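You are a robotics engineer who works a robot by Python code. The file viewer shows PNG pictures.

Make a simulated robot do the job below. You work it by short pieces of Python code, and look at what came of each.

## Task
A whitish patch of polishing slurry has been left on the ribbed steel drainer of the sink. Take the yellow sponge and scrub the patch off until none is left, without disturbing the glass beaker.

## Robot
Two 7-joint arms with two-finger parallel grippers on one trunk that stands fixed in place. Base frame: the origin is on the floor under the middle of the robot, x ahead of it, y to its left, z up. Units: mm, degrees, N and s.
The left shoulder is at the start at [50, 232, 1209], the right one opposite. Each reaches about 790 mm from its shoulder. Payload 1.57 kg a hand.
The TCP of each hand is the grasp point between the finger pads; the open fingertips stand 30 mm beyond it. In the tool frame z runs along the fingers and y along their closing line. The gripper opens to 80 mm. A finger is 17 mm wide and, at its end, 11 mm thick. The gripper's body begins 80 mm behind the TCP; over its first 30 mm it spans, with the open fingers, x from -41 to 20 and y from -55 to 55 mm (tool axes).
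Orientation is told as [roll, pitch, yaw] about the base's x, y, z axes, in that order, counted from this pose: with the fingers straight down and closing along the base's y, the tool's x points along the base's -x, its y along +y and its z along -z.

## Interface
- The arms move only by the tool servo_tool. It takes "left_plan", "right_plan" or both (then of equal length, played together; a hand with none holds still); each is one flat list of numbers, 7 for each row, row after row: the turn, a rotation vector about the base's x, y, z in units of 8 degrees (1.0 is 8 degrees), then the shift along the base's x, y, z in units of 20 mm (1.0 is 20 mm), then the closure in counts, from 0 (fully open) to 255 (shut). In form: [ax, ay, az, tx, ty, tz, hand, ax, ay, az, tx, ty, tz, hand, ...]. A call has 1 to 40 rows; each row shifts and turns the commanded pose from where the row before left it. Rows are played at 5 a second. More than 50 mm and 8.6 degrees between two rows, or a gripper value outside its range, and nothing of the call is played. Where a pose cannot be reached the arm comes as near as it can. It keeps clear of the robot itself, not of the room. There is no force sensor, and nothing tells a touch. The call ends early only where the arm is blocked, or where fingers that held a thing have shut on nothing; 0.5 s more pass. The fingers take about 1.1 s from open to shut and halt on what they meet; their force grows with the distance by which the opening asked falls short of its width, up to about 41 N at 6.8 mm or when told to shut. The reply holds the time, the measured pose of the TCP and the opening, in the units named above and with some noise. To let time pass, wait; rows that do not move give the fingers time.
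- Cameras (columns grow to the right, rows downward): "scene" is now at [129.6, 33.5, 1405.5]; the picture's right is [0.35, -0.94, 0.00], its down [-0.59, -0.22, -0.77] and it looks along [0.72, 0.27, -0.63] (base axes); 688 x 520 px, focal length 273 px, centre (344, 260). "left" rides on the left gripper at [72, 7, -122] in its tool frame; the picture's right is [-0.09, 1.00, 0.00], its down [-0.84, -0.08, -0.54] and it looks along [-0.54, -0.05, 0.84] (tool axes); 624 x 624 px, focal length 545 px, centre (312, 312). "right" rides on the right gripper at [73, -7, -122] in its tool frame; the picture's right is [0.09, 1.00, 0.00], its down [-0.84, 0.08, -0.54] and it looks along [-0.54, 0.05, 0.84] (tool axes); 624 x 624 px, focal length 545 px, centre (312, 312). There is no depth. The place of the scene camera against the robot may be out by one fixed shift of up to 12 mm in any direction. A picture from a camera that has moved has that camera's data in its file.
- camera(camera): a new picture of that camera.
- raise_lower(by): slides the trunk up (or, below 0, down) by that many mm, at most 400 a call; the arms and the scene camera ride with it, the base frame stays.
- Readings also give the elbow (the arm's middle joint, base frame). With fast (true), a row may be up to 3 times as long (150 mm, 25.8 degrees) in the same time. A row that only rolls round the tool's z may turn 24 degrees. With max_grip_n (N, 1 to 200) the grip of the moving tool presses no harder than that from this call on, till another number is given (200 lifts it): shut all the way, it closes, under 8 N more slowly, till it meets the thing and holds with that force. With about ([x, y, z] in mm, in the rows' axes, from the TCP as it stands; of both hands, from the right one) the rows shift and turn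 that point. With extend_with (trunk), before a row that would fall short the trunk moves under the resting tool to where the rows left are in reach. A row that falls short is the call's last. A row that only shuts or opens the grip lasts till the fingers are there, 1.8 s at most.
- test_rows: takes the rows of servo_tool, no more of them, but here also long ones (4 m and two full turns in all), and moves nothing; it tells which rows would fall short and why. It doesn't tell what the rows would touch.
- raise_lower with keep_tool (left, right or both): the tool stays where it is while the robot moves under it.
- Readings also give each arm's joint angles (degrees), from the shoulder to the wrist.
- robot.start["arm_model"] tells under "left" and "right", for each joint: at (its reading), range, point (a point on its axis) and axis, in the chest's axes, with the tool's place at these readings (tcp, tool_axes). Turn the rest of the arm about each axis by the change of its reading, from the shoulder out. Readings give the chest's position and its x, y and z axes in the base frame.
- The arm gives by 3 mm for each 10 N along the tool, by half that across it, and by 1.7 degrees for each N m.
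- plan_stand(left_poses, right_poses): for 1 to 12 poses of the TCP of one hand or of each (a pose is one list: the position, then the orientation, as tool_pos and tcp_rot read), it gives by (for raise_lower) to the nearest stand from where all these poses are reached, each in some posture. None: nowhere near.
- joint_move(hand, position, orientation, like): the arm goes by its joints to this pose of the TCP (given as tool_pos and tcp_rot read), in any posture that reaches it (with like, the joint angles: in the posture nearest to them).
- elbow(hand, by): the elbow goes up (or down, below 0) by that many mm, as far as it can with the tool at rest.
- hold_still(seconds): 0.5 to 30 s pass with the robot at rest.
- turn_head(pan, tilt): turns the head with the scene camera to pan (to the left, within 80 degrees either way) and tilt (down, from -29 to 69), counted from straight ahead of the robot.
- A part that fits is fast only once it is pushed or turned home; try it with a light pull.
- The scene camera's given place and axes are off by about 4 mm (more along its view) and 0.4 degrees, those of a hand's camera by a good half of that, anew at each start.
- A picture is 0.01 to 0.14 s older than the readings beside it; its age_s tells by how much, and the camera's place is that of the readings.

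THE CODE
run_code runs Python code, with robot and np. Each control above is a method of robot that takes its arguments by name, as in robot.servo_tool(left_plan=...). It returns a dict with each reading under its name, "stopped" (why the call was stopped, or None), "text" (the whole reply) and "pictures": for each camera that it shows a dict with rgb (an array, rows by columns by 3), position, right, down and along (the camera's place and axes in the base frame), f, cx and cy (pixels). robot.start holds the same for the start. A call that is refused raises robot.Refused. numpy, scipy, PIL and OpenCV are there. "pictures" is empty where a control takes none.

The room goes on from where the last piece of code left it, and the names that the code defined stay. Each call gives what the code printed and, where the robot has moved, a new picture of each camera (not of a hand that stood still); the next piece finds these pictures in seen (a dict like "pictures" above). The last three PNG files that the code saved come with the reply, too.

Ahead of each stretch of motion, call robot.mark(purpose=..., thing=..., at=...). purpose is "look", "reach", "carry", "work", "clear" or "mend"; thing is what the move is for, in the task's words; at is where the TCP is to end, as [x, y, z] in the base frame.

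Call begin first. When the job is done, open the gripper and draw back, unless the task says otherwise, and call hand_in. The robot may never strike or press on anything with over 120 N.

Request:
begin()

```text
The code runs in /workdir/runs/start0.
clock: 0.0
left_tool_pos: [335.9, 458.5, 1116.3]
left_tcp_rot: [0.1, -0.1, 0.0]
left_width: 80.3
left_joint angles: [87.6, -9.6, 64.3, 105.2, 85.4, 115.0, 84.0]
left_elbow: [340.3, 201.6, 1205.7]
right_tool_pos: [344.4, 42.9, 1201.7]
right_tcp_rot: [0.1, 0.0, 0.0]
right_width: 80.0
right_joint angles: [113.2, 3.4, -76.8, 86.2, -67.1, 104.9, -91.4]
right_elbow: [321.5, -230.2, 1329.1]
trunk travel left (down, up): [-378.0, 65.0]
chest position: [-0.2, -0.2, 1210.4]
chest axes: [[1.0, 0.0, 0.0], [0.0, 1.0, 0.0], [0.0, 0.0, 1.0]]
head pan, tilt: [20.5, 39.4]
at 0 s; pictures: scene, right, left
```

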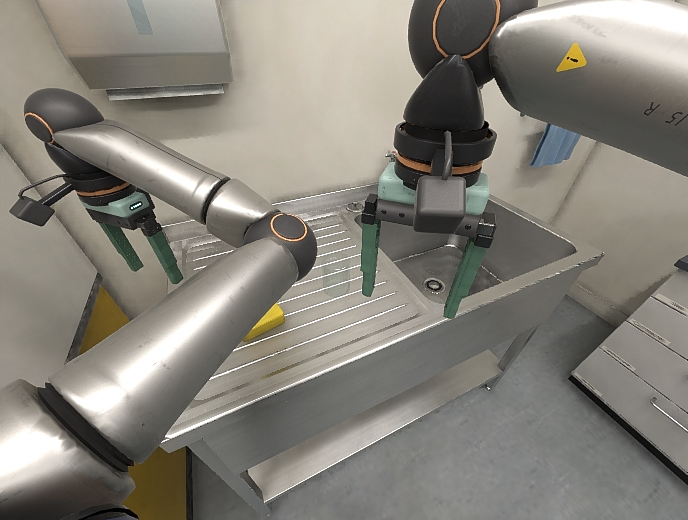

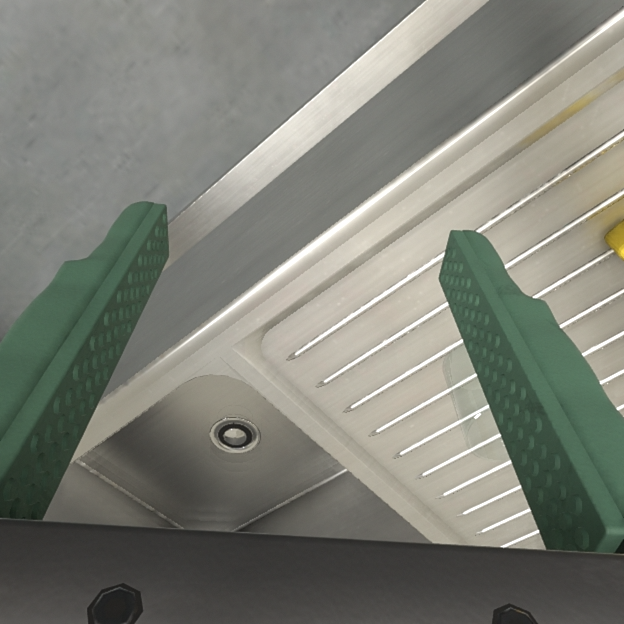

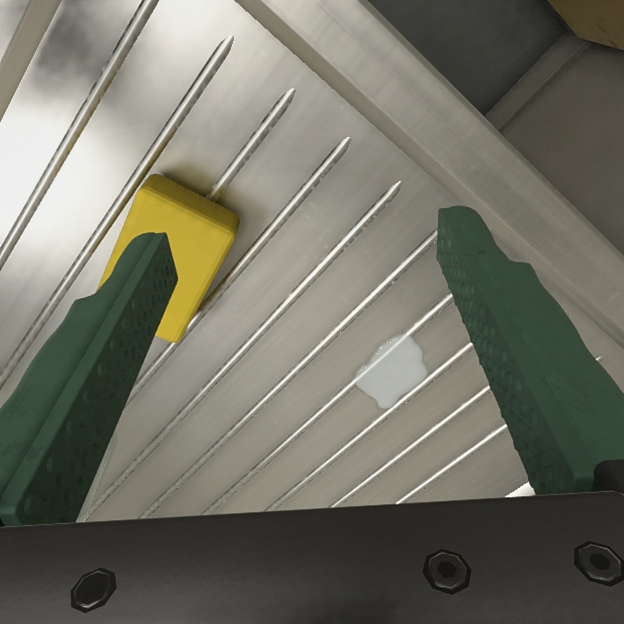

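```python
from PIL import Image
import cv2
S=robot.start
print(S.keys())
for k,p in S['pictures'].items():
    print(k,{a:(np.round(b,4).tolist() if a!='rgb' else b.shape) for a,b in p.items()})
    Image.fromarray(p['rgb']).save(f'start_{k}.png')
print(S['arm_model'])
def crop(p,box,s,name):
    im=Image.fromarray(p['rgb']).crop(box)
    im=im.resize((im.width*s,im.height*s),Image.BICUBIC); im.save(name)
P0=S['pictures']
crop(P0['scene'],(150,170,450,450),4,'a.png')
crop(P0['left'],(70,140,290,370),4,'b.png')
crop(P0['right'],(400,180,624,560),3,'c.png')
```

```text
dict_keys(['stopped', 'text', 'clock', 'left_tool_pos', 'left_tcp_rot', 'left_width', 'left_joint angles', 'left_elbow', 'right_tool_pos', 'right_tcp_rot', 'right_width', 'right_joint angles', 'right_elbow', 'trunk travel left (down, up)', 'chest position', 'chest axes', 'head pan, tilt', 'pictures', 'arm_model'])
scene {'position': [129.6, 33.5, 1405.5], 'right': [0.35, -0.9368, 0.0], 'down': [-0.594, -0.2219, -0.7733], 'along': [0.7244, 0.2706, -0.6341], 'f': 273.3, 'cx': 344.0, 'cy': 260.0, 'age_s': 0.04, 'rgb': (520, 688, 3)}
right {'position': [272.7, 35.6, 1323.2], 'right': [-0.092, 0.9958, 0.0015], 'down': [0.8361, 0.0764, 0.5433], 'along': [0.5408, 0.0512, -0.8396], 'f': 545.2, 'cx': 312.0, 'cy': 312.0, 'age_s': 0.054, 'rgb': (624, 624, 3)}
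left {'position': [261.6, 465.2, 1239.2], 'right': [0.0923, 0.9957, -0.0007], 'down': [0.8366, -0.0773, 0.5424], 'along': [0.5399, -0.0507, -0.8402], 'f': 545.2, 'cx': 312.0, 'cy': 312.0, 'age_s': 0.041, 'rgb': (624, 624, 3)}
{'left': {'at': [87.58, -9.64, 64.27, 105.19, 85.45, 115.04, 83.98], 'range': [[-66.0, 170.0], [-23.0, 147.0], [-147.0, 147.0], [2.0, 144.0], [-164.0, 164.0], [-115.0, 115.0], [-172.0, 172.0]], 'point': [[50.0, 167.7, 0.0], [50.0, 232.1, 0.0], [137.0, 217.3, -3.7], [343.5, 200.5, -3.7], [354.7, 284.1, 36.3], [336.3, 458.7, 118.4], [336.3, 458.7, 63.4]], 'axis': [[0.0, -1.0, 0.0], [0.0422, 0.0, 0.9991], [-0.985, 0.1675, 0.0416], [-0.0347, -0.428, 0.9031], [0.0949, -0.901, -0.4234], [-0.9945, -0.1048, 0.0], [0.0001, -0.0001, 1.0]], 'slides': [False, False, False, False, False, False, False], 'tcp': [336.3, 458.7, -91.6], 'tool_axes': [[-1.0, 0.0001, 0.0001], [0.0001, 1.0, 0.0001], [-0.0001, 0.0001, -1.0]]}, 'right': {'at': [113.17, 3.39, -76.78, 86.22, -67.08, 104.87, -91.37], 'range': [[-66.0, 170.0], [-23.0, 147.0], [-147.0, 147.0], [2.0, 144.0], [-164.0, 164.0], [-115.0, 115.0], [-172.0, 172.0]], 'point': [[50.0, -167.7, 0.0], [50.0, -232.1, 0.0], [131.1, -237.3, 34.7], [319.5, -230.1, 120.3], [340.0, -144.4, 151.4], [344.6, 42.7, 201.5], [344.6, 42.8, 146.5]], 'axis': [[0.0, -1.0, 0.0], [0.3935, 0.0, -0.9193], [0.9177, -0.0591, 0.3928], [-0.3955, -0.2283, 0.8896], [0.0234, 0.9658, 0.2583], [-0.9997, 0.0244, -0.0004], [0.0005, 0.0016, -1.0]], 'slides': [False, False, False, False, False, False, False], 'tcp': [344.7, 43.1, -8.5], 'tool_axes': [[-1.0, 0.0005, -0.0005], [0.0005, 1.0, 0.0016], [0.0005, 0.0016, -1.0]]}}
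at 0 s; pictures: a.png, b.png, c.png
```

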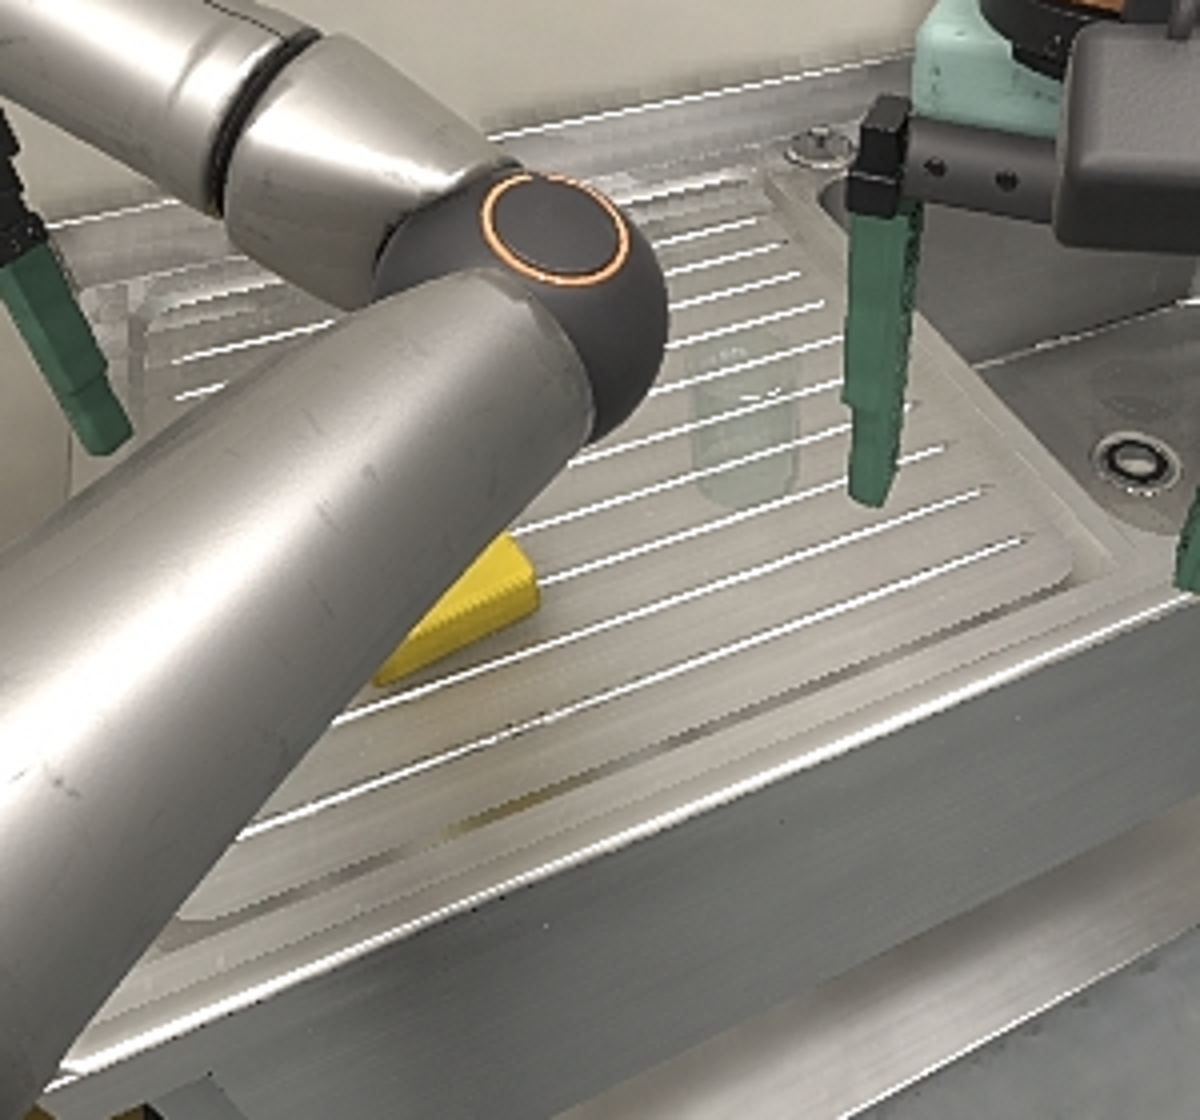

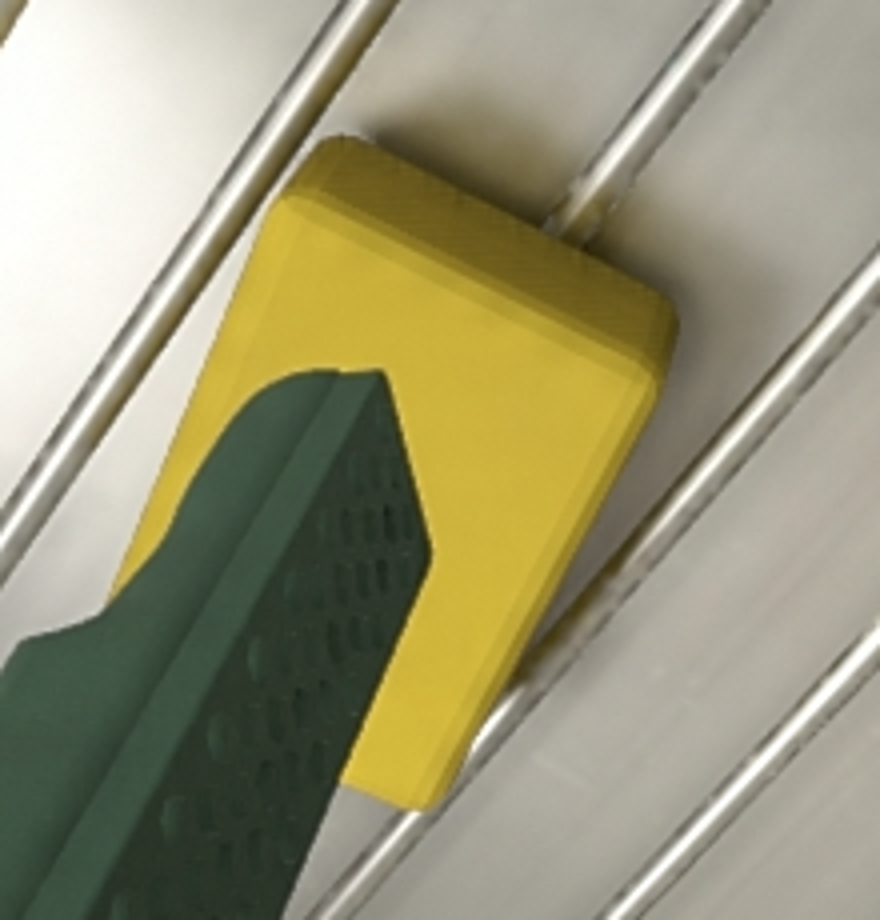

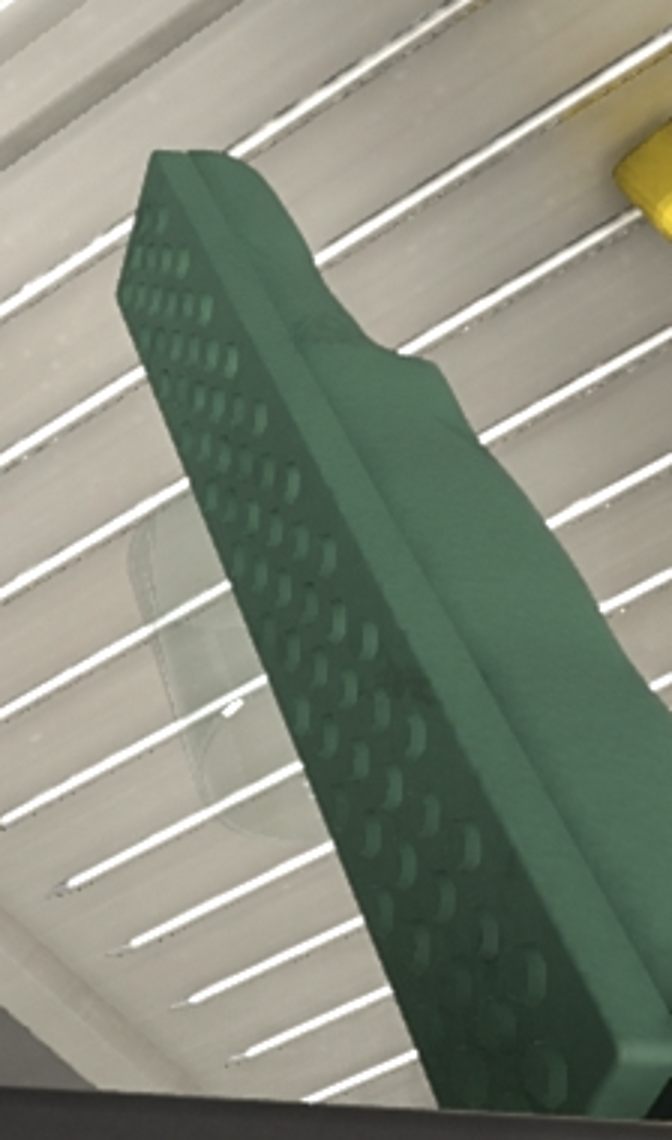

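```python
def ray(p,u,v):
    d=np.array(p['along'])+np.array(p['right'])*(u-p['cx'])/p['f']+np.array(p['down'])*(v-p['cy'])/p['f']
    return np.array(p['position'],float),d/np.linalg.norm(d)
def tri(rs):
    A=np.zeros((3,3));b=np.zeros(3)
    for o,d in rs:
        M=np.eye(3)-np.outer(d,d);A+=M;b+=M@o
    x=np.linalg.solve(A,b)
    return x,[float(np.linalg.norm(np.cross(x-o,d))) for o,d in rs]
def onz(p,u,v,z):
    o,d=ray(p,u,v);return o+d*(z-o[2])/d[2]
def proj(p,X):
    d=np.array(X,float)-np.array(p['position'])
    z=d@np.array(p['along'])
    return np.stack([p['cx']+p['f']*(d@np.array(p['right']))/z,p['cy']+p['f']*(d@np.array(p['down']))/z],-1)
np.set_printoptions(precision=1,suppress=True)
for a,b in [((407.5,305),(288,359)),((397.5,292),(317,386)),((387,281.8),(344,411)),((378.7,271.2),(369,435)),((434,286),(234,434))]:
    print(tri([ray(P0['scene'],*a),ray(P0['right'],*b)]))
def ortho(p,z,x0,x1,y0,y1,s):
    xs=np.arange(x1,x0,-1/s);ys=np.arange(y1,y0,-1/s)
    X,Y=np.meshgrid(xs,ys,indexing='ij')
    uv=proj(p,np.stack([X,Y,np.full_like(X,z)],-1)).astype(np.float32)
    return cv2.remap(p['rgb'],uv[...,0]-0.5,uv[...,1]-0.5,cv2.INTER_CUBIC)
```

```text
(array([614.3,  44. , 884.2]), [0.7026417630076635, 0.7026417630076667])
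(array([633.1,  75.4, 901. ]), [0.7761814246764325, 0.7761814246764751])
(array([703.7, 114.6, 859.3]), [1.691323369950216, 1.6913233699501953])
(array([741.5, 149.3, 857.3]), [1.6062970304276913, 1.6062970304277076])
(array([951.2, -30.4, 664.3]), [2.20179948045889, 2.2017994804589436])
at 0 s; pictures: none, as the robot has not moved
```

```python
for z in (860,880,900):
    print(z)
    print('L',[onz(P0['left'],u,v,z)[:2] for u,v in [(233,36),(294,89),(350,137),(400,181)]])
    print('R',[onz(P0['right'],u,v,z)[:2] for u,v in [(288,359),(317,386),(344,411),(369,435),(394,457)]])
ims=[ortho(P0[k],880,200,900,0,750,1) for k in ('left','right','scene')]
Image.fromarray(np.hstack(ims)).save('a.png')
Image.fromarray(P0['left']['rgb']).resize((1560,1560),Image.BICUBIC).save('b.png')
Image.fromarray(P0['right']['rgb']).resize((1560,1560),Image.BICUBIC).save('c.png')
```

```text
860
L [array([296.6, 412.2]), array([331.1, 446.6]), array([365.5, 481.5]), array([399.8, 515.4])]
R [array([633.1,  43.8]), array([667.9,  78.4]), array([702.4, 112.8]), array([737.8, 147.1]), array([772.2, 183.1])]
880
L [array([294.8, 415. ]), array([327.4, 447.6]), array([360. , 480.6]), array([392.5, 512.8])]
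R [array([617.6,  43.4]), array([650.9,  76.5]), array([683.8, 109.5]), array([717.7, 142.3]), array([750.6, 176.7])]
900
L [array([292.9, 417.8]), array([323.8, 448.6]), array([354.5, 479.8]), array([385.2, 510.1])]
R [array([602.,  43.]), array([633.8,  74.7]), array([665.3, 106.2]), array([697.6, 137.5]), array([729.1, 170.4])]
at 0 s; pictures: b.png, c.png
```

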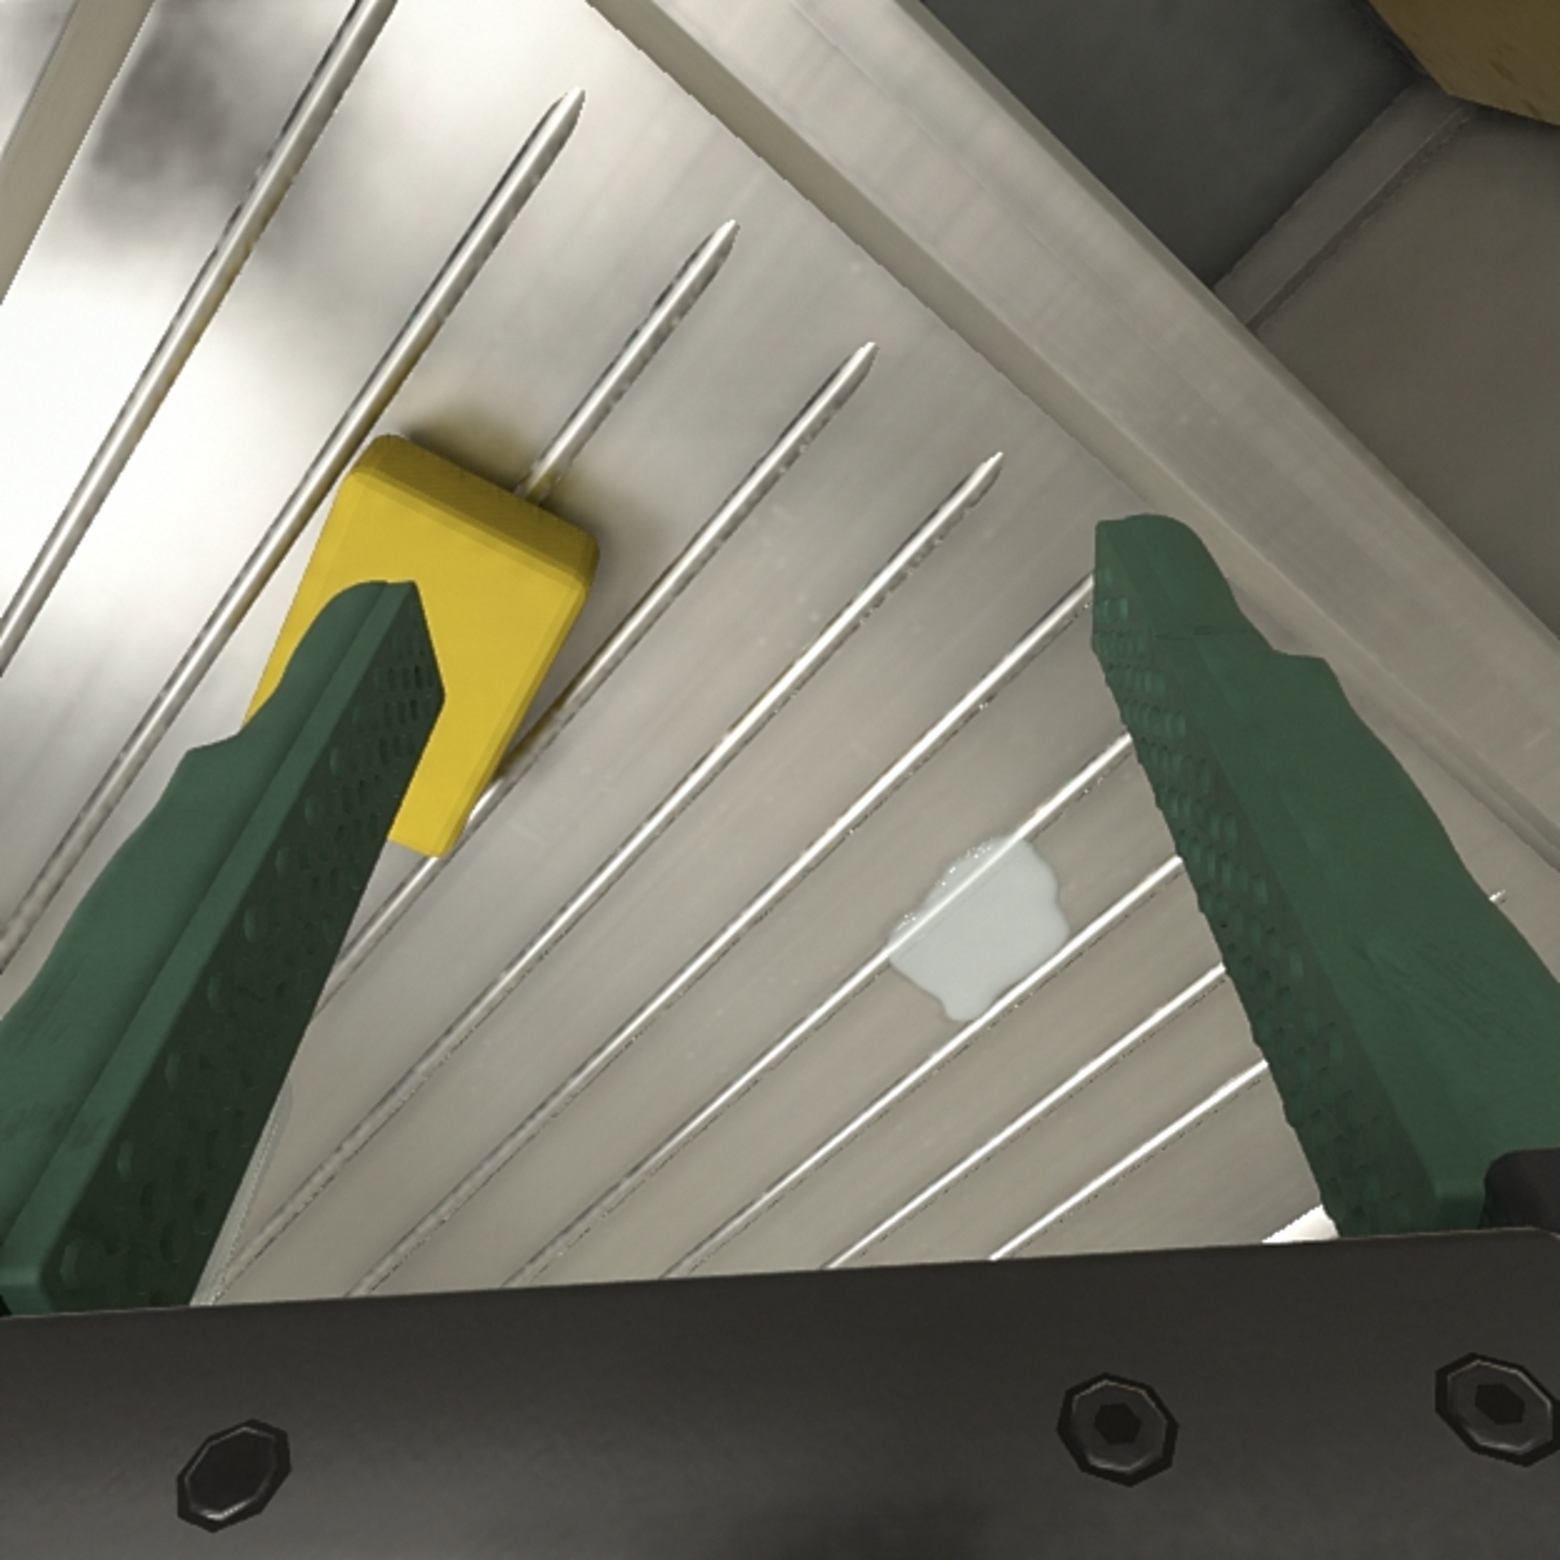

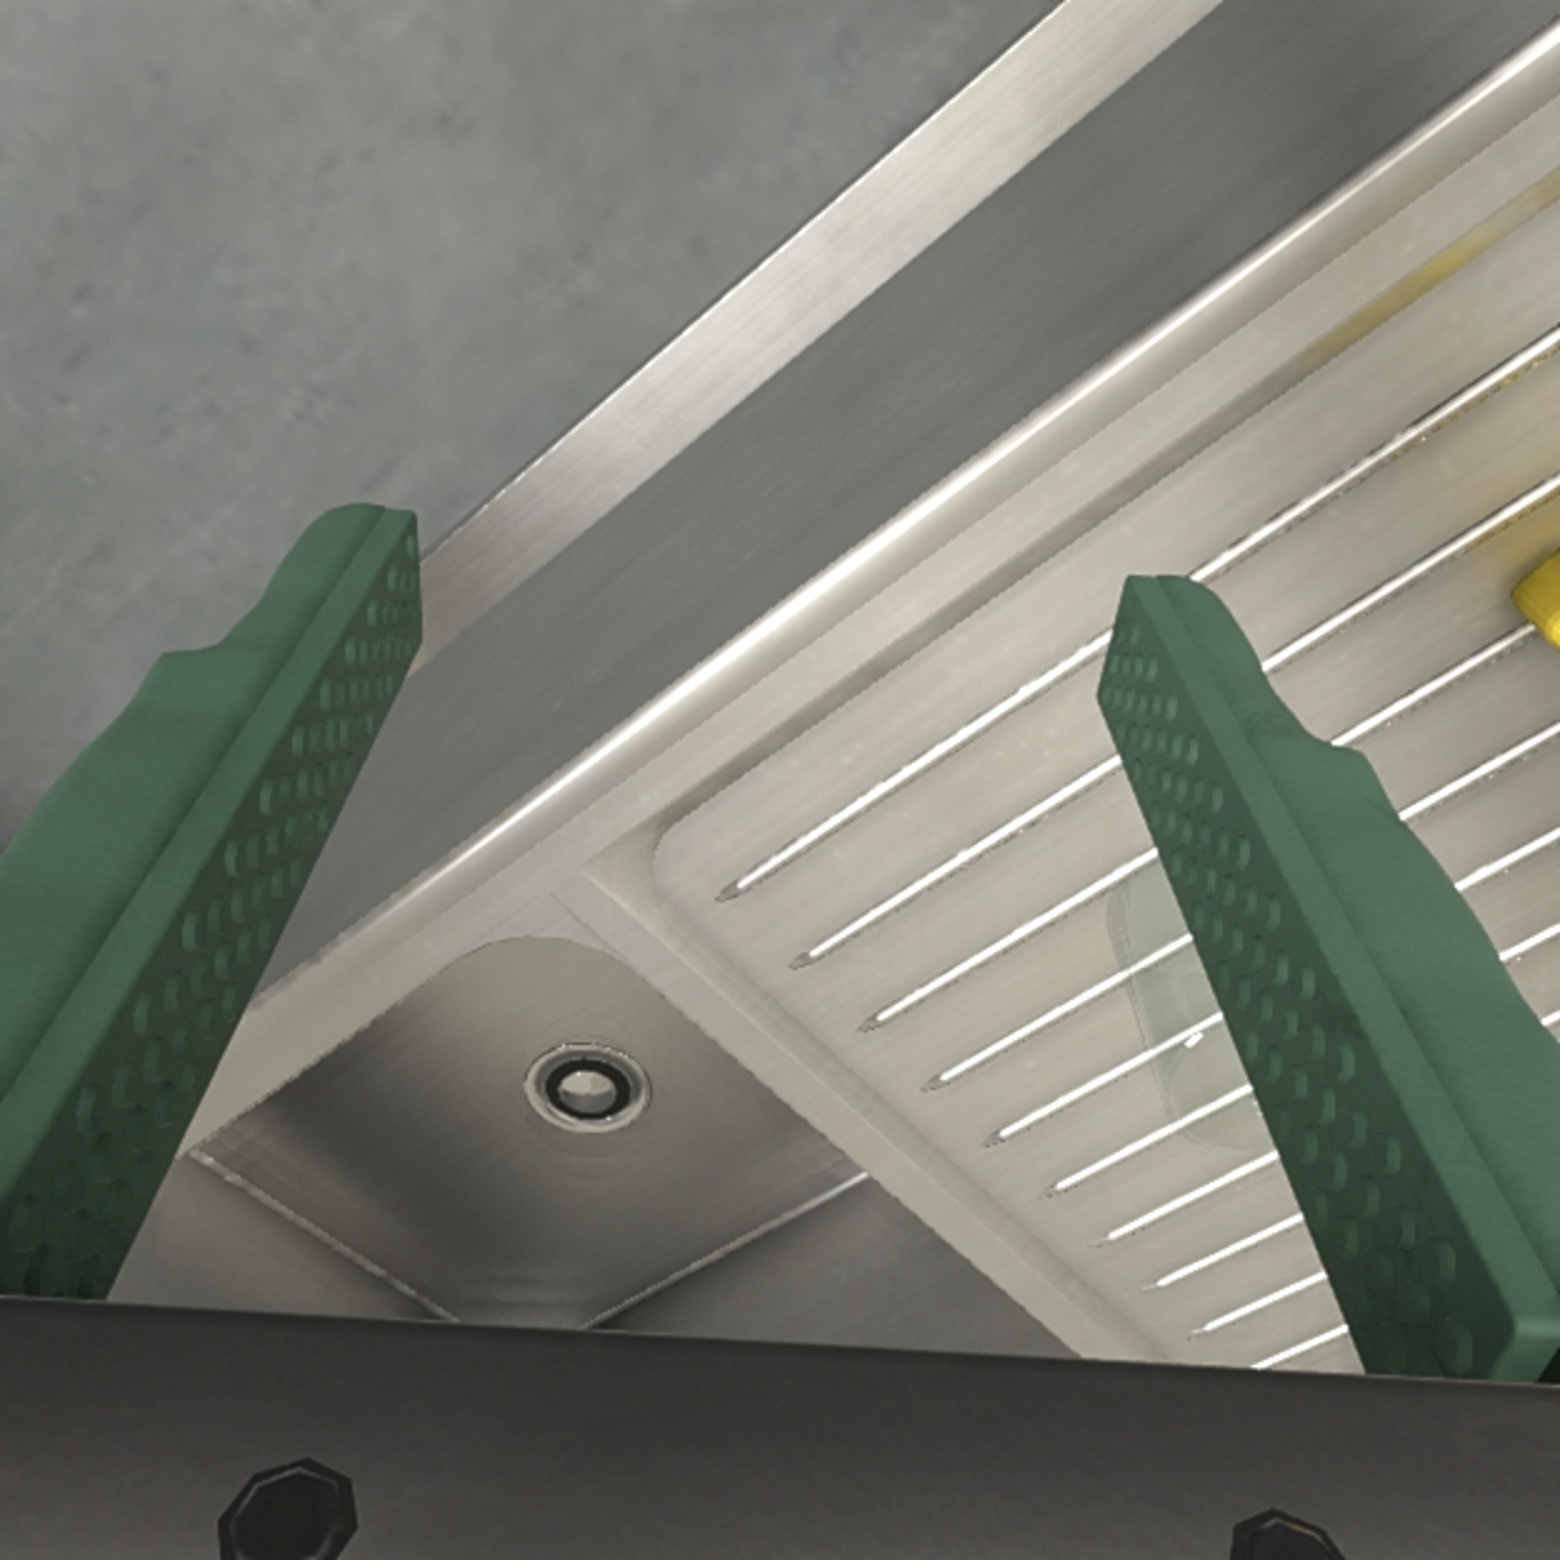

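View /workdir/runs/start0/a.png

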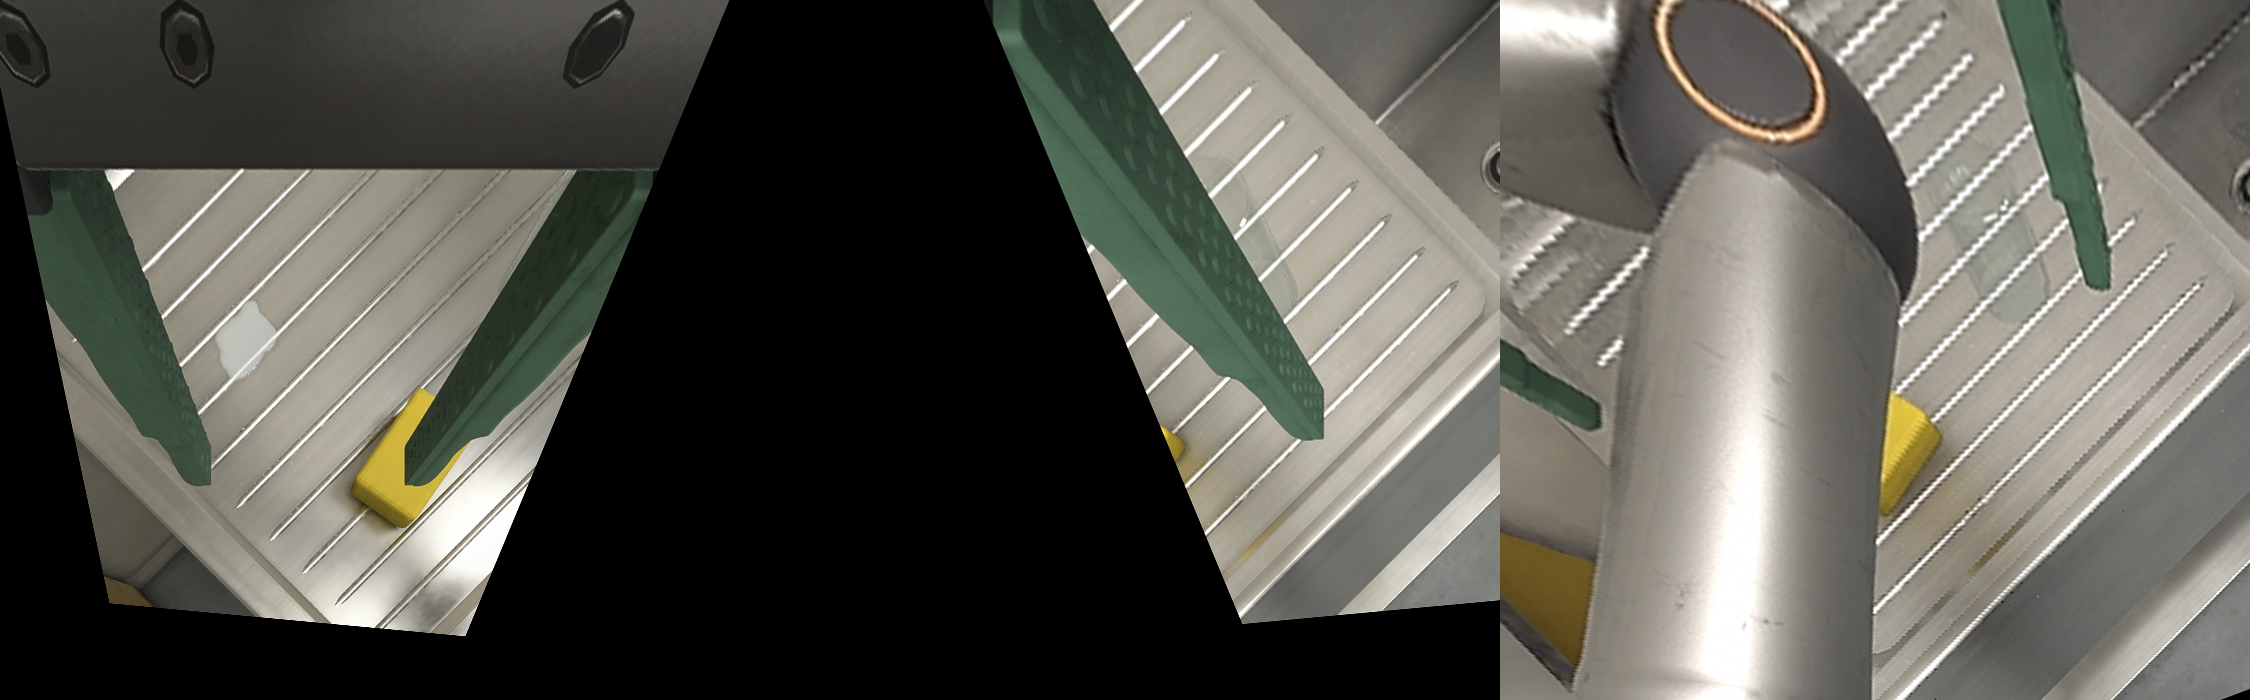

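```python
from scipy.optimize import least_squares
def avgpic(cam,n=4):
    ps=[robot.camera(camera=cam)['pictures'][cam] for _ in range(n)]
    p=dict(ps[0]);p['rgb']=np.mean([q['rgb'].astype(float) for q in ps],0).round().astype(np.uint8)
    for k in ('position','right','down','along'): p[k]=np.mean([q[k] for q in ps],0)
    print(cam,[q['position'] for q in ps])
    return p
A={k:avgpic(k,3) for k in ('scene','left','right')}
crop(A['scene'],(235,290,295,350),14,'a.png')
crop(A['right'],(584,205,624,270),14,'b.png')
for z in (910,920,930):
    c=[onz(A['left'],u,v,z) for u,v in [(138.75,188),(237,236),(177.5,344.5)]]
    print(z,c,np.linalg.norm(c[1]-c[0]),np.linalg.norm(c[2]-c[1]),np.degrees(np.arctan2(*(c[2]-c[1])[[1,0]])),'4th',c[0]+c[2]-c[1],onz(A['scene'],283,313,z))
```

```text
scene [array([ 129.6,   33.5, 1405.5]), array([ 129.6,   33.5, 1405.5]), array([ 129.6,   33.5, 1405.5])]
left [array([ 261.6,  465.2, 1239.2]), array([ 261.6,  465.2, 1239.2]), array([ 261.6,  465.2, 1239.2])]
right [array([ 272.7,   35.6, 1323.2]), array([ 272.7,   35.6, 1323.2]), array([ 272.7,   35.6, 1323.2])]
910 [array([371.1, 345.8, 910. ]), array([409.2, 401.6, 910. ]), array([492.7, 342.5, 910. ])] 67.63523487500096 102.27298330963238 -35.27628358977724 4th [454.5 286.7 910. ] [465.2 309.5 910. ]
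920 [array([367.7, 349.4, 920. ]), array([404.7, 403.5, 920. ]), array([485.7, 346.3, 920. ])] 65.58070161634365 99.16627057240164 -35.27628358977728 4th [448.7 292.1 920. ] [458.5 303.9 920. ]
930 [array([364.4, 353. , 930. ]), array([400.2, 405.5, 930. ]), array([478.7, 350. , 930. ])] 63.52616835768627 96.05955783517112 -35.276283589777265 4th [442.8 297.5 930. ] [451.7 298.3 930. ]
at 0 s; pictures: a.png, b.png
```

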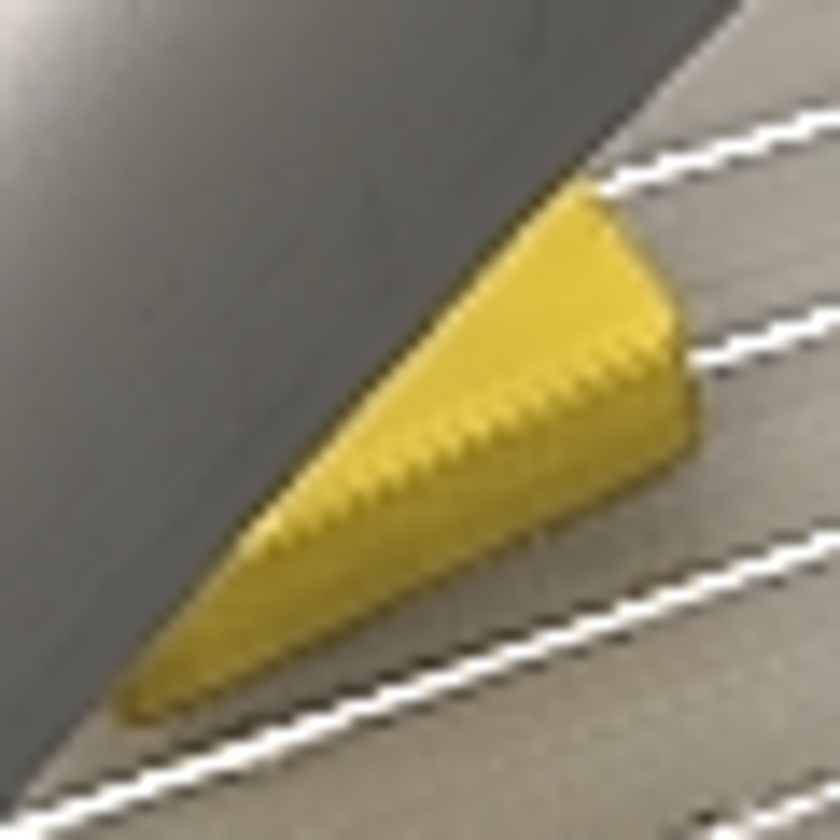

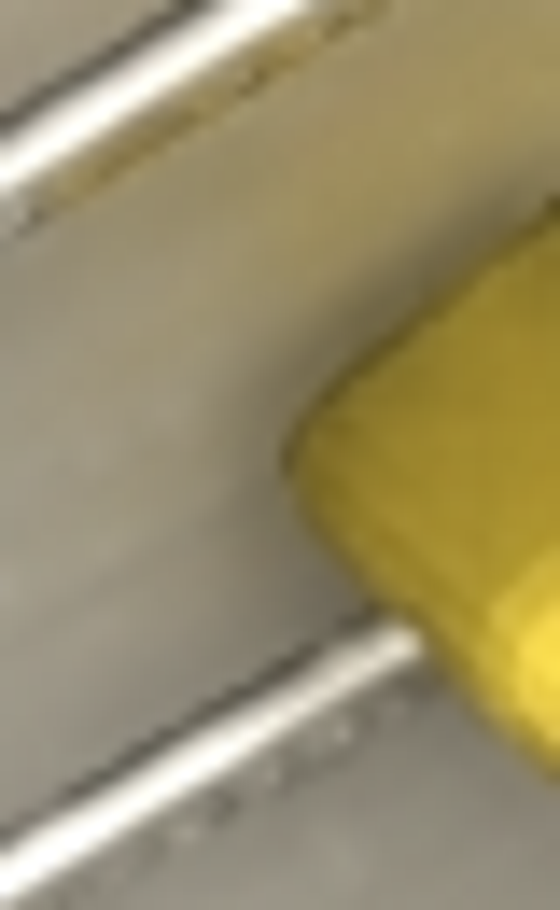

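```python
from scipy.spatial.transform import Rotation as Rot
print('patch',onz(A['left'],392,371,895),'beaker',onz(A['scene'],336.5,286,895))
def R_of(rpy): return Rot.from_euler('xyz',rpy,degrees=True)
def rows_from(p0,r0,wps):
    # wps: list of (pos, rpy, grip), one row each
    out=[];p=np.array(p0,float);R=R_of(r0)
    for q,r,g in wps:
        Rn=R_of(r);rv=(Rn*R.inv()).as_rotvec(degrees=True)
        out+=list(rv/8)+list((np.array(q,float)-p)/20)+[g];p=np.array(q,float);R=Rn
    return [float(x) for x in out]
def line(p0,r0,p1,r1,n,g,ease=True):
    w=[]
    for i in range(1,n+1):
        t=i/n
        if ease:t=0.5*t+0.5*(3*t*t-2*t**3)
        w.append((np.array(p0)*(1-t)+np.array(p1)*t,np.array(r0)*(1-t)+np.array(r1)*t,g))
    return w
p0=S['left_tool_pos'];r0=S['left_tcp_rot']
w=line(p0,r0,[420,352,1020],[0,0,-35],8,0)+line([420,352,1020],[0,0,-35],[420,352,935],[0,0,-35],4,0)+line([420,352,935],[0,0,-35],[548,503,980],[0,0,-45],8,0)+line([548,503,980],[0,0,-45],[590,460,930],[0,0,-45],4,0)+line([590,460,930],[0,0,-45],[510,545,930],[0,0,-45],4,0)
print(robot.test_rows(left_plan=rows_from(p0,r0,w))['text'])
print(robot.plan_stand(left_poses=[[420,352,935,0,0,-35],[590,460,930,0,0,-45],[510,545,930,0,0,-45],[610,490,930,0,0,-45]])['text'])
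```

```text
patch [545.2 503.5 895. ] beaker [604.5 232.  895. ]
left hand would fall short: row 23, 24 (row 23: the arm is stretched; short by 10.0 mm and 0.0 degrees; another posture of the arm reaches the last pose; with extend_with the robot looks for a place from which the rows are in reach)
by: None
at 0 s; pictures: scene
```

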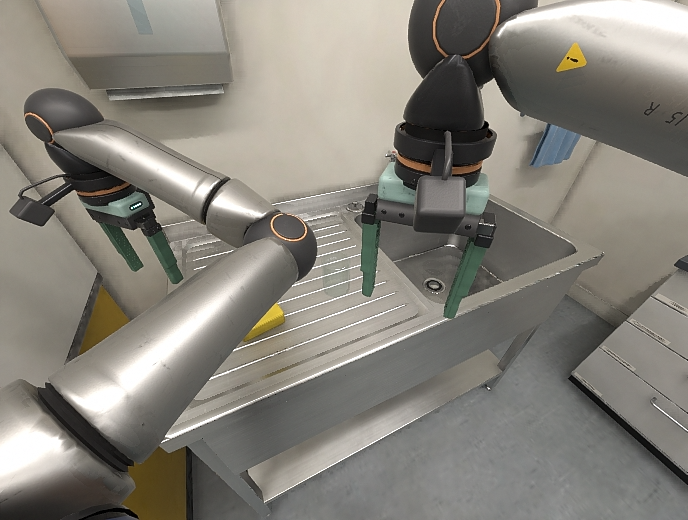

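```python
ea=np.array([1,-1,0])/2**.5; en=np.array([1,1,0])/2**.5
outl=np.array([(888,945),(905,912),(940,878),(970,845),(1005,835),(1030,845),(1057,880),(1069,935),(1030,968),(990,1005),(960,1021),(945,1010),(915,982)])/2.5
Pp=np.array([onz(A['left'],u,v,896) for u,v in outl])
print((Pp@ea).min(),(Pp@ea).max(),(Pp@en).min(),(Pp@en).max())
crop(A['left'],(335,315,445,425),9,'a.png')
pre=[403,364,1004];rg=[0,-15,-35];g=[418,354,936];c=np.array([542,500,932.]);rs=[0,-15,45]
w=line(p0,r0,pre,rg,8,0)+line(pre,rg,g,rg,3,0)+line(g,rg,c+[0,0,30],rs,14,0)+line(c,rs,c+60*ea,rs,3,0)+line(c+60*ea,rs,c-60*ea,rs,5,0)+line(c-60*ea+15*en,rs,c+60*ea+15*en,rs,5,0)
print(robot.test_rows(left_plan=rows_from(p0,r0,w))['text'])
```

```text
-4.376836062112855 62.36180150449702 715.6759400411239 766.7550171150868
left hand would fall short: row 28, 38 (row 28: joint 7 at its end (1 is at the shoulder); short by 16.0 mm and 0.0 degrees; another posture of the arm reaches the last pose; with extend_with the robot looks for a place from which the rows are in reach)
at 0 s; pictures: scene, a.png
```

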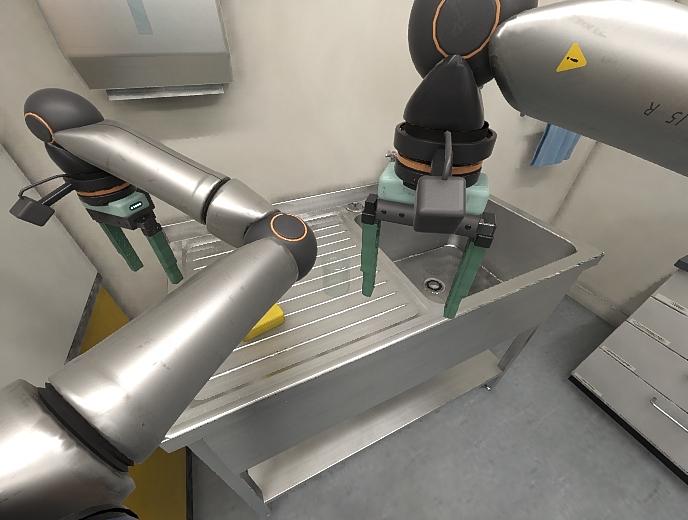

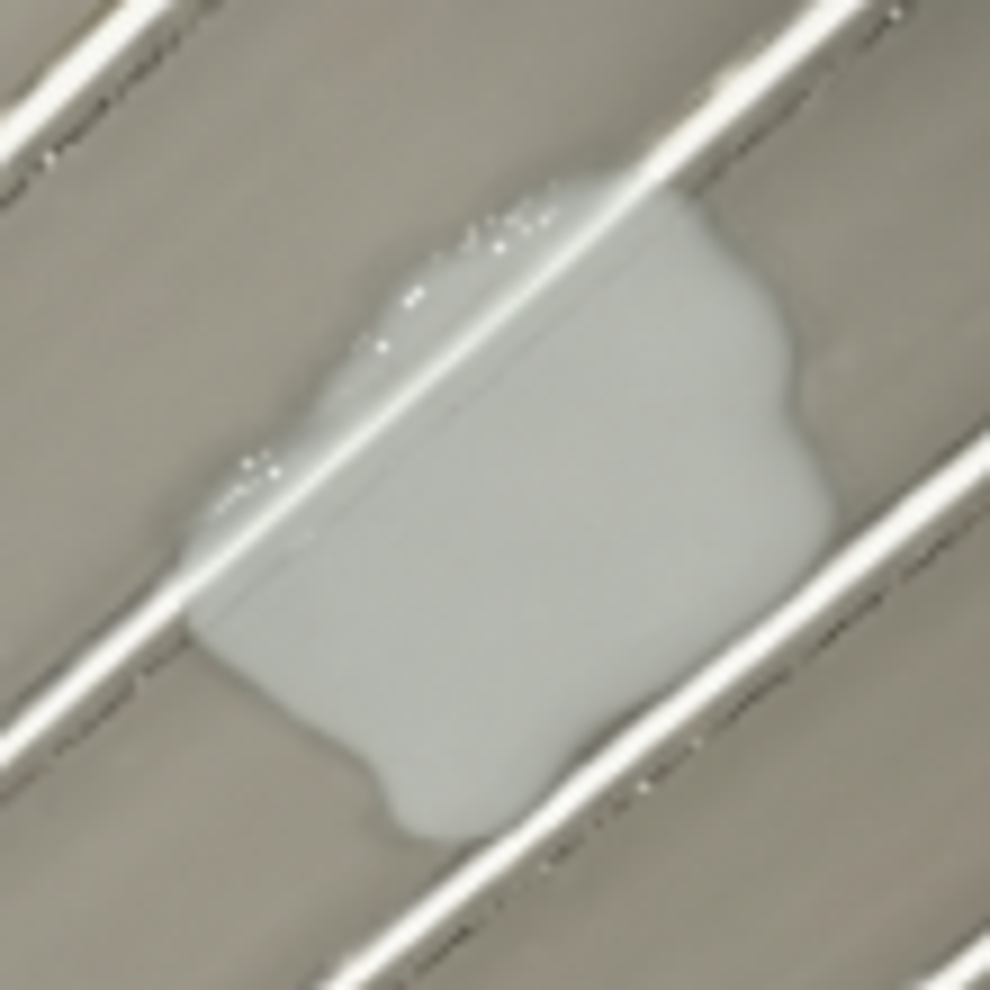

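```python
for tilt in (-15,-20):
  for yaw in (-35,-15,0,20):
    rg=[0,tilt,-35];rs=[0,tilt,yaw]
    w=line(p0,r0,pre,rg,8,0)+line(pre,rg,g,rg,3,0)+line(g,rg,c+[0,0,30],rs,10,0)+line(c,rs,c+50*ea,rs,3,0)+line(c+50*ea,rs,c-50*ea,rs,5,0)+line(c-50*ea+12*en,rs,c+50*ea+12*en,rs,5,0)
    print(tilt,yaw,robot.test_rows(left_plan=rows_from(p0,r0,w))['text'])
```

```text
-15 -35 every row is in reach
-15 -15 every row is in reach
-15 0 every row is in reach
-15 20 every row is in reach
-20 -35 every row is in reach
-20 -15 every row is in reach
-20 0 every row is in reach
-20 20 every row is in reach
at 0 s; pictures: scene
```

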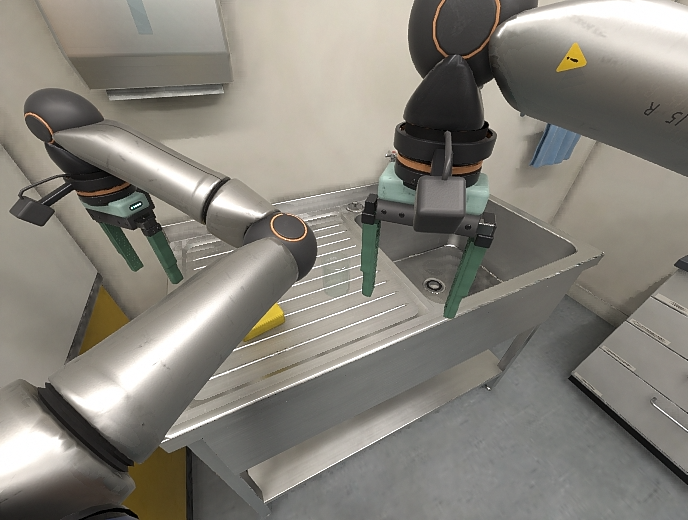

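```python
rg=[0,-15,-35]
cmd=dict(p=np.array(p0,float),r=np.array(r0,float))
def play(w,**kw):
    r=robot.servo_tool(left_plan=rows_from(cmd['p'],cmd['r'],w),**kw)
    cmd['p']=np.array(w[-1][0],float);cmd['r']=np.array(w[-1][1],float)
    print('cmd',cmd,'stopped',r['stopped']);print(r['text'])
    return r
robot.mark(purpose='reach',thing='yellow sponge',at=[418,354,936])
r1=play(line(p0,r0,pre,rg,8,0))
```

```text
cmd {'p': array([ 403.,  364., 1004.]), 'r': array([  0., -15., -35.])} stopped None
clock: 3.2
left_tool_pos: [403.3, 365.0, 1006.1]
left_tcp_rot: [-0.1, -14.7, -35.1]
left_width: 80.3
left_joint angles: [129.5, -12.3, 133.1, 113.6, 75.4, 56.5, 60.4]
left_elbow: [283.1, 183.4, 1384.7]
right_tool_pos: [344.4, 43.0, 1201.6]
right_tcp_rot: [0.1, 0.0, 0.0]
right_width: 80.0
right_joint angles: [113.1, 3.4, -76.8, 86.3, -67.1, 104.8, -91.3]
right_elbow: [321.5, -230.2, 1329.1]
left joints allow a turn about the tool's z of: [240.0, -110.0]
trunk travel left (down, up): [-378.0, 65.0]
chest position: [-0.2, -0.1, 1210.6]
chest axes: [[1.0, 0.0, -0.0001], [0.0, 1.0, -0.0001], [0.0001, 0.0001, 1.0]]
head pan, tilt: [20.5, 39.4]
at 3 s; pictures: scene, left
```

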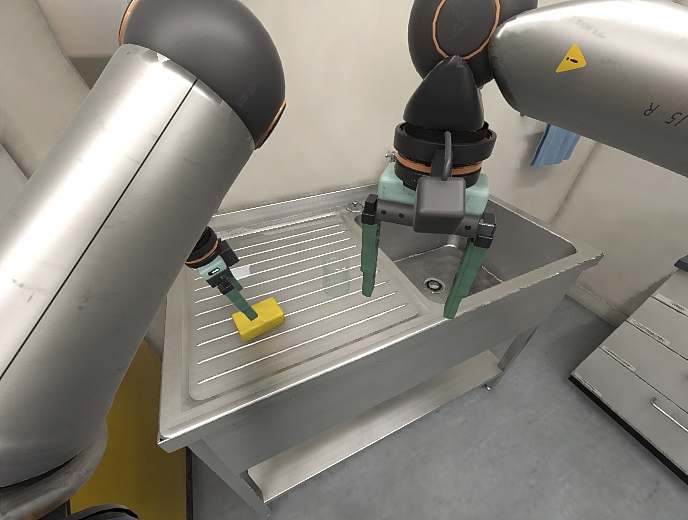

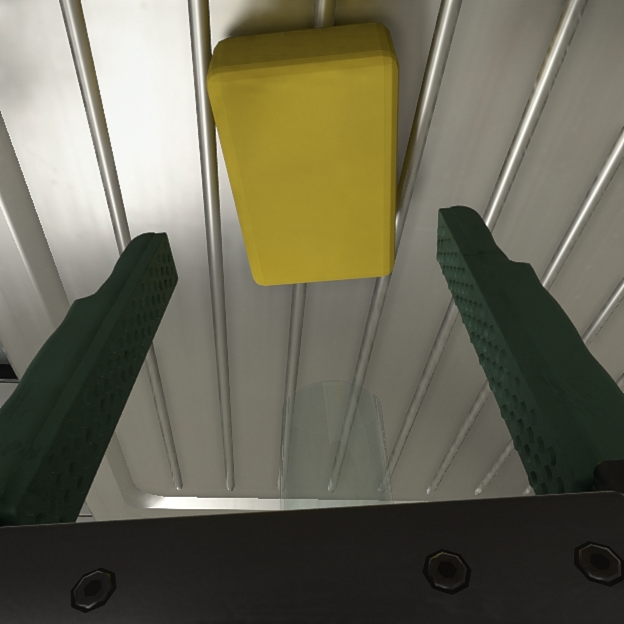

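```python
B={k:avgpic(k,3) for k in ('scene','left')}
crop(B['left'],(180,0,430,310),4,'a.png')
crop(B['scene'],(160,200,380,420),5,'b.png')
def ymask(p):
    h=cv2.cvtColor(p['rgb'],cv2.COLOR_RGB2HSV)
    m=((h[...,0]>18)&(h[...,0]<34)&(h[...,1]>165)&(h[...,2]>60)).astype(np.uint8)
    return m
from scipy.spatial import ConvexHull
def contour(p,seed):
    m=ymask(p);n,l=cv2.connectedComponents(m);m=(l==l[seed[1],seed[0]]).astype(np.uint8)
    cs,_=cv2.findContours(m,cv2.RETR_EXTERNAL,cv2.CHAIN_APPROX_NONE);cc=max(cs,key=len)[:,0,:]
    h=cv2.cvtColor(p['rgb'],cv2.COLOR_RGB2HSV)
    gm=cv2.dilate(((h[...,0]>55)&(h[...,0]<90)&(h[...,1]>50)).astype(np.uint8),np.ones((9,9),np.uint8))
    return cc[gm[cc[:,1],cc[:,0]]==0]+0.5
cA=contour(A['left'],(200,240));cB=contour(B['left'],(310,150))
sph=np.array([[np.cos(a)*np.cos(b),np.sin(a)*np.cos(b),np.sin(b)] for a in np.linspace(0,np.pi/2,5) for b in np.linspace(0,np.pi/2,5)])
def boxpts(x):
    cx,cy,zt,yaw,L,W,H,r=x
    pts=np.vstack([(np.array([L/2-r,W/2-r,H/2-r])+r*sph)*[a,b,c_] for a in(1,-1) for b in(1,-1) for c_ in(1,-1)])
    return R_of([0,0,yaw]).apply(pts)+[cx,cy,zt-H/2]
def sres(p,cc,x):
    h=ConvexHull(proj(p,boxpts(x)))
    return (cc@h.equations[:,:2].T+h.equations[:,2]).max(1)+0.7
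f=least_squares(lambda x:np.r_[sres(A['left'],cA,x),sres(B['left'],cB,x)],[422,351,928,-35,97,64,30,5],loss='soft_l1')
print(f.x,np.std(f.fun))
im=B['scene']['rgb'].copy();im=cv2.resize(im[280:360,215:305],None,fx=10,fy=10,interpolation=cv2.INTER_CUBIC)
uv=proj(B['scene'],boxpts(f.x));h=ConvexHull(uv)
cv2.polylines(im,[((uv[h.vertices]-[215,280])*10).astype(np.int32)],True,(255,0,0),1)
Image.fromarray(im).save('c.png')
```

```text
scene [array([ 129.7,   33.6, 1405.7]), array([ 129.7,   33.6, 1405.7]), array([ 129.7,   33.6, 1405.7])]
left [array([ 324. ,  429.5, 1106.1]), array([ 324. ,  429.5, 1106.1]), array([ 324. ,  429.5, 1106.1])]
[418.  355.3 937.9 -34.8  95.6  61.7  32.7   6.2] 9.086087798435853
at 3 s; pictures: a.png, b.png, c.png
```

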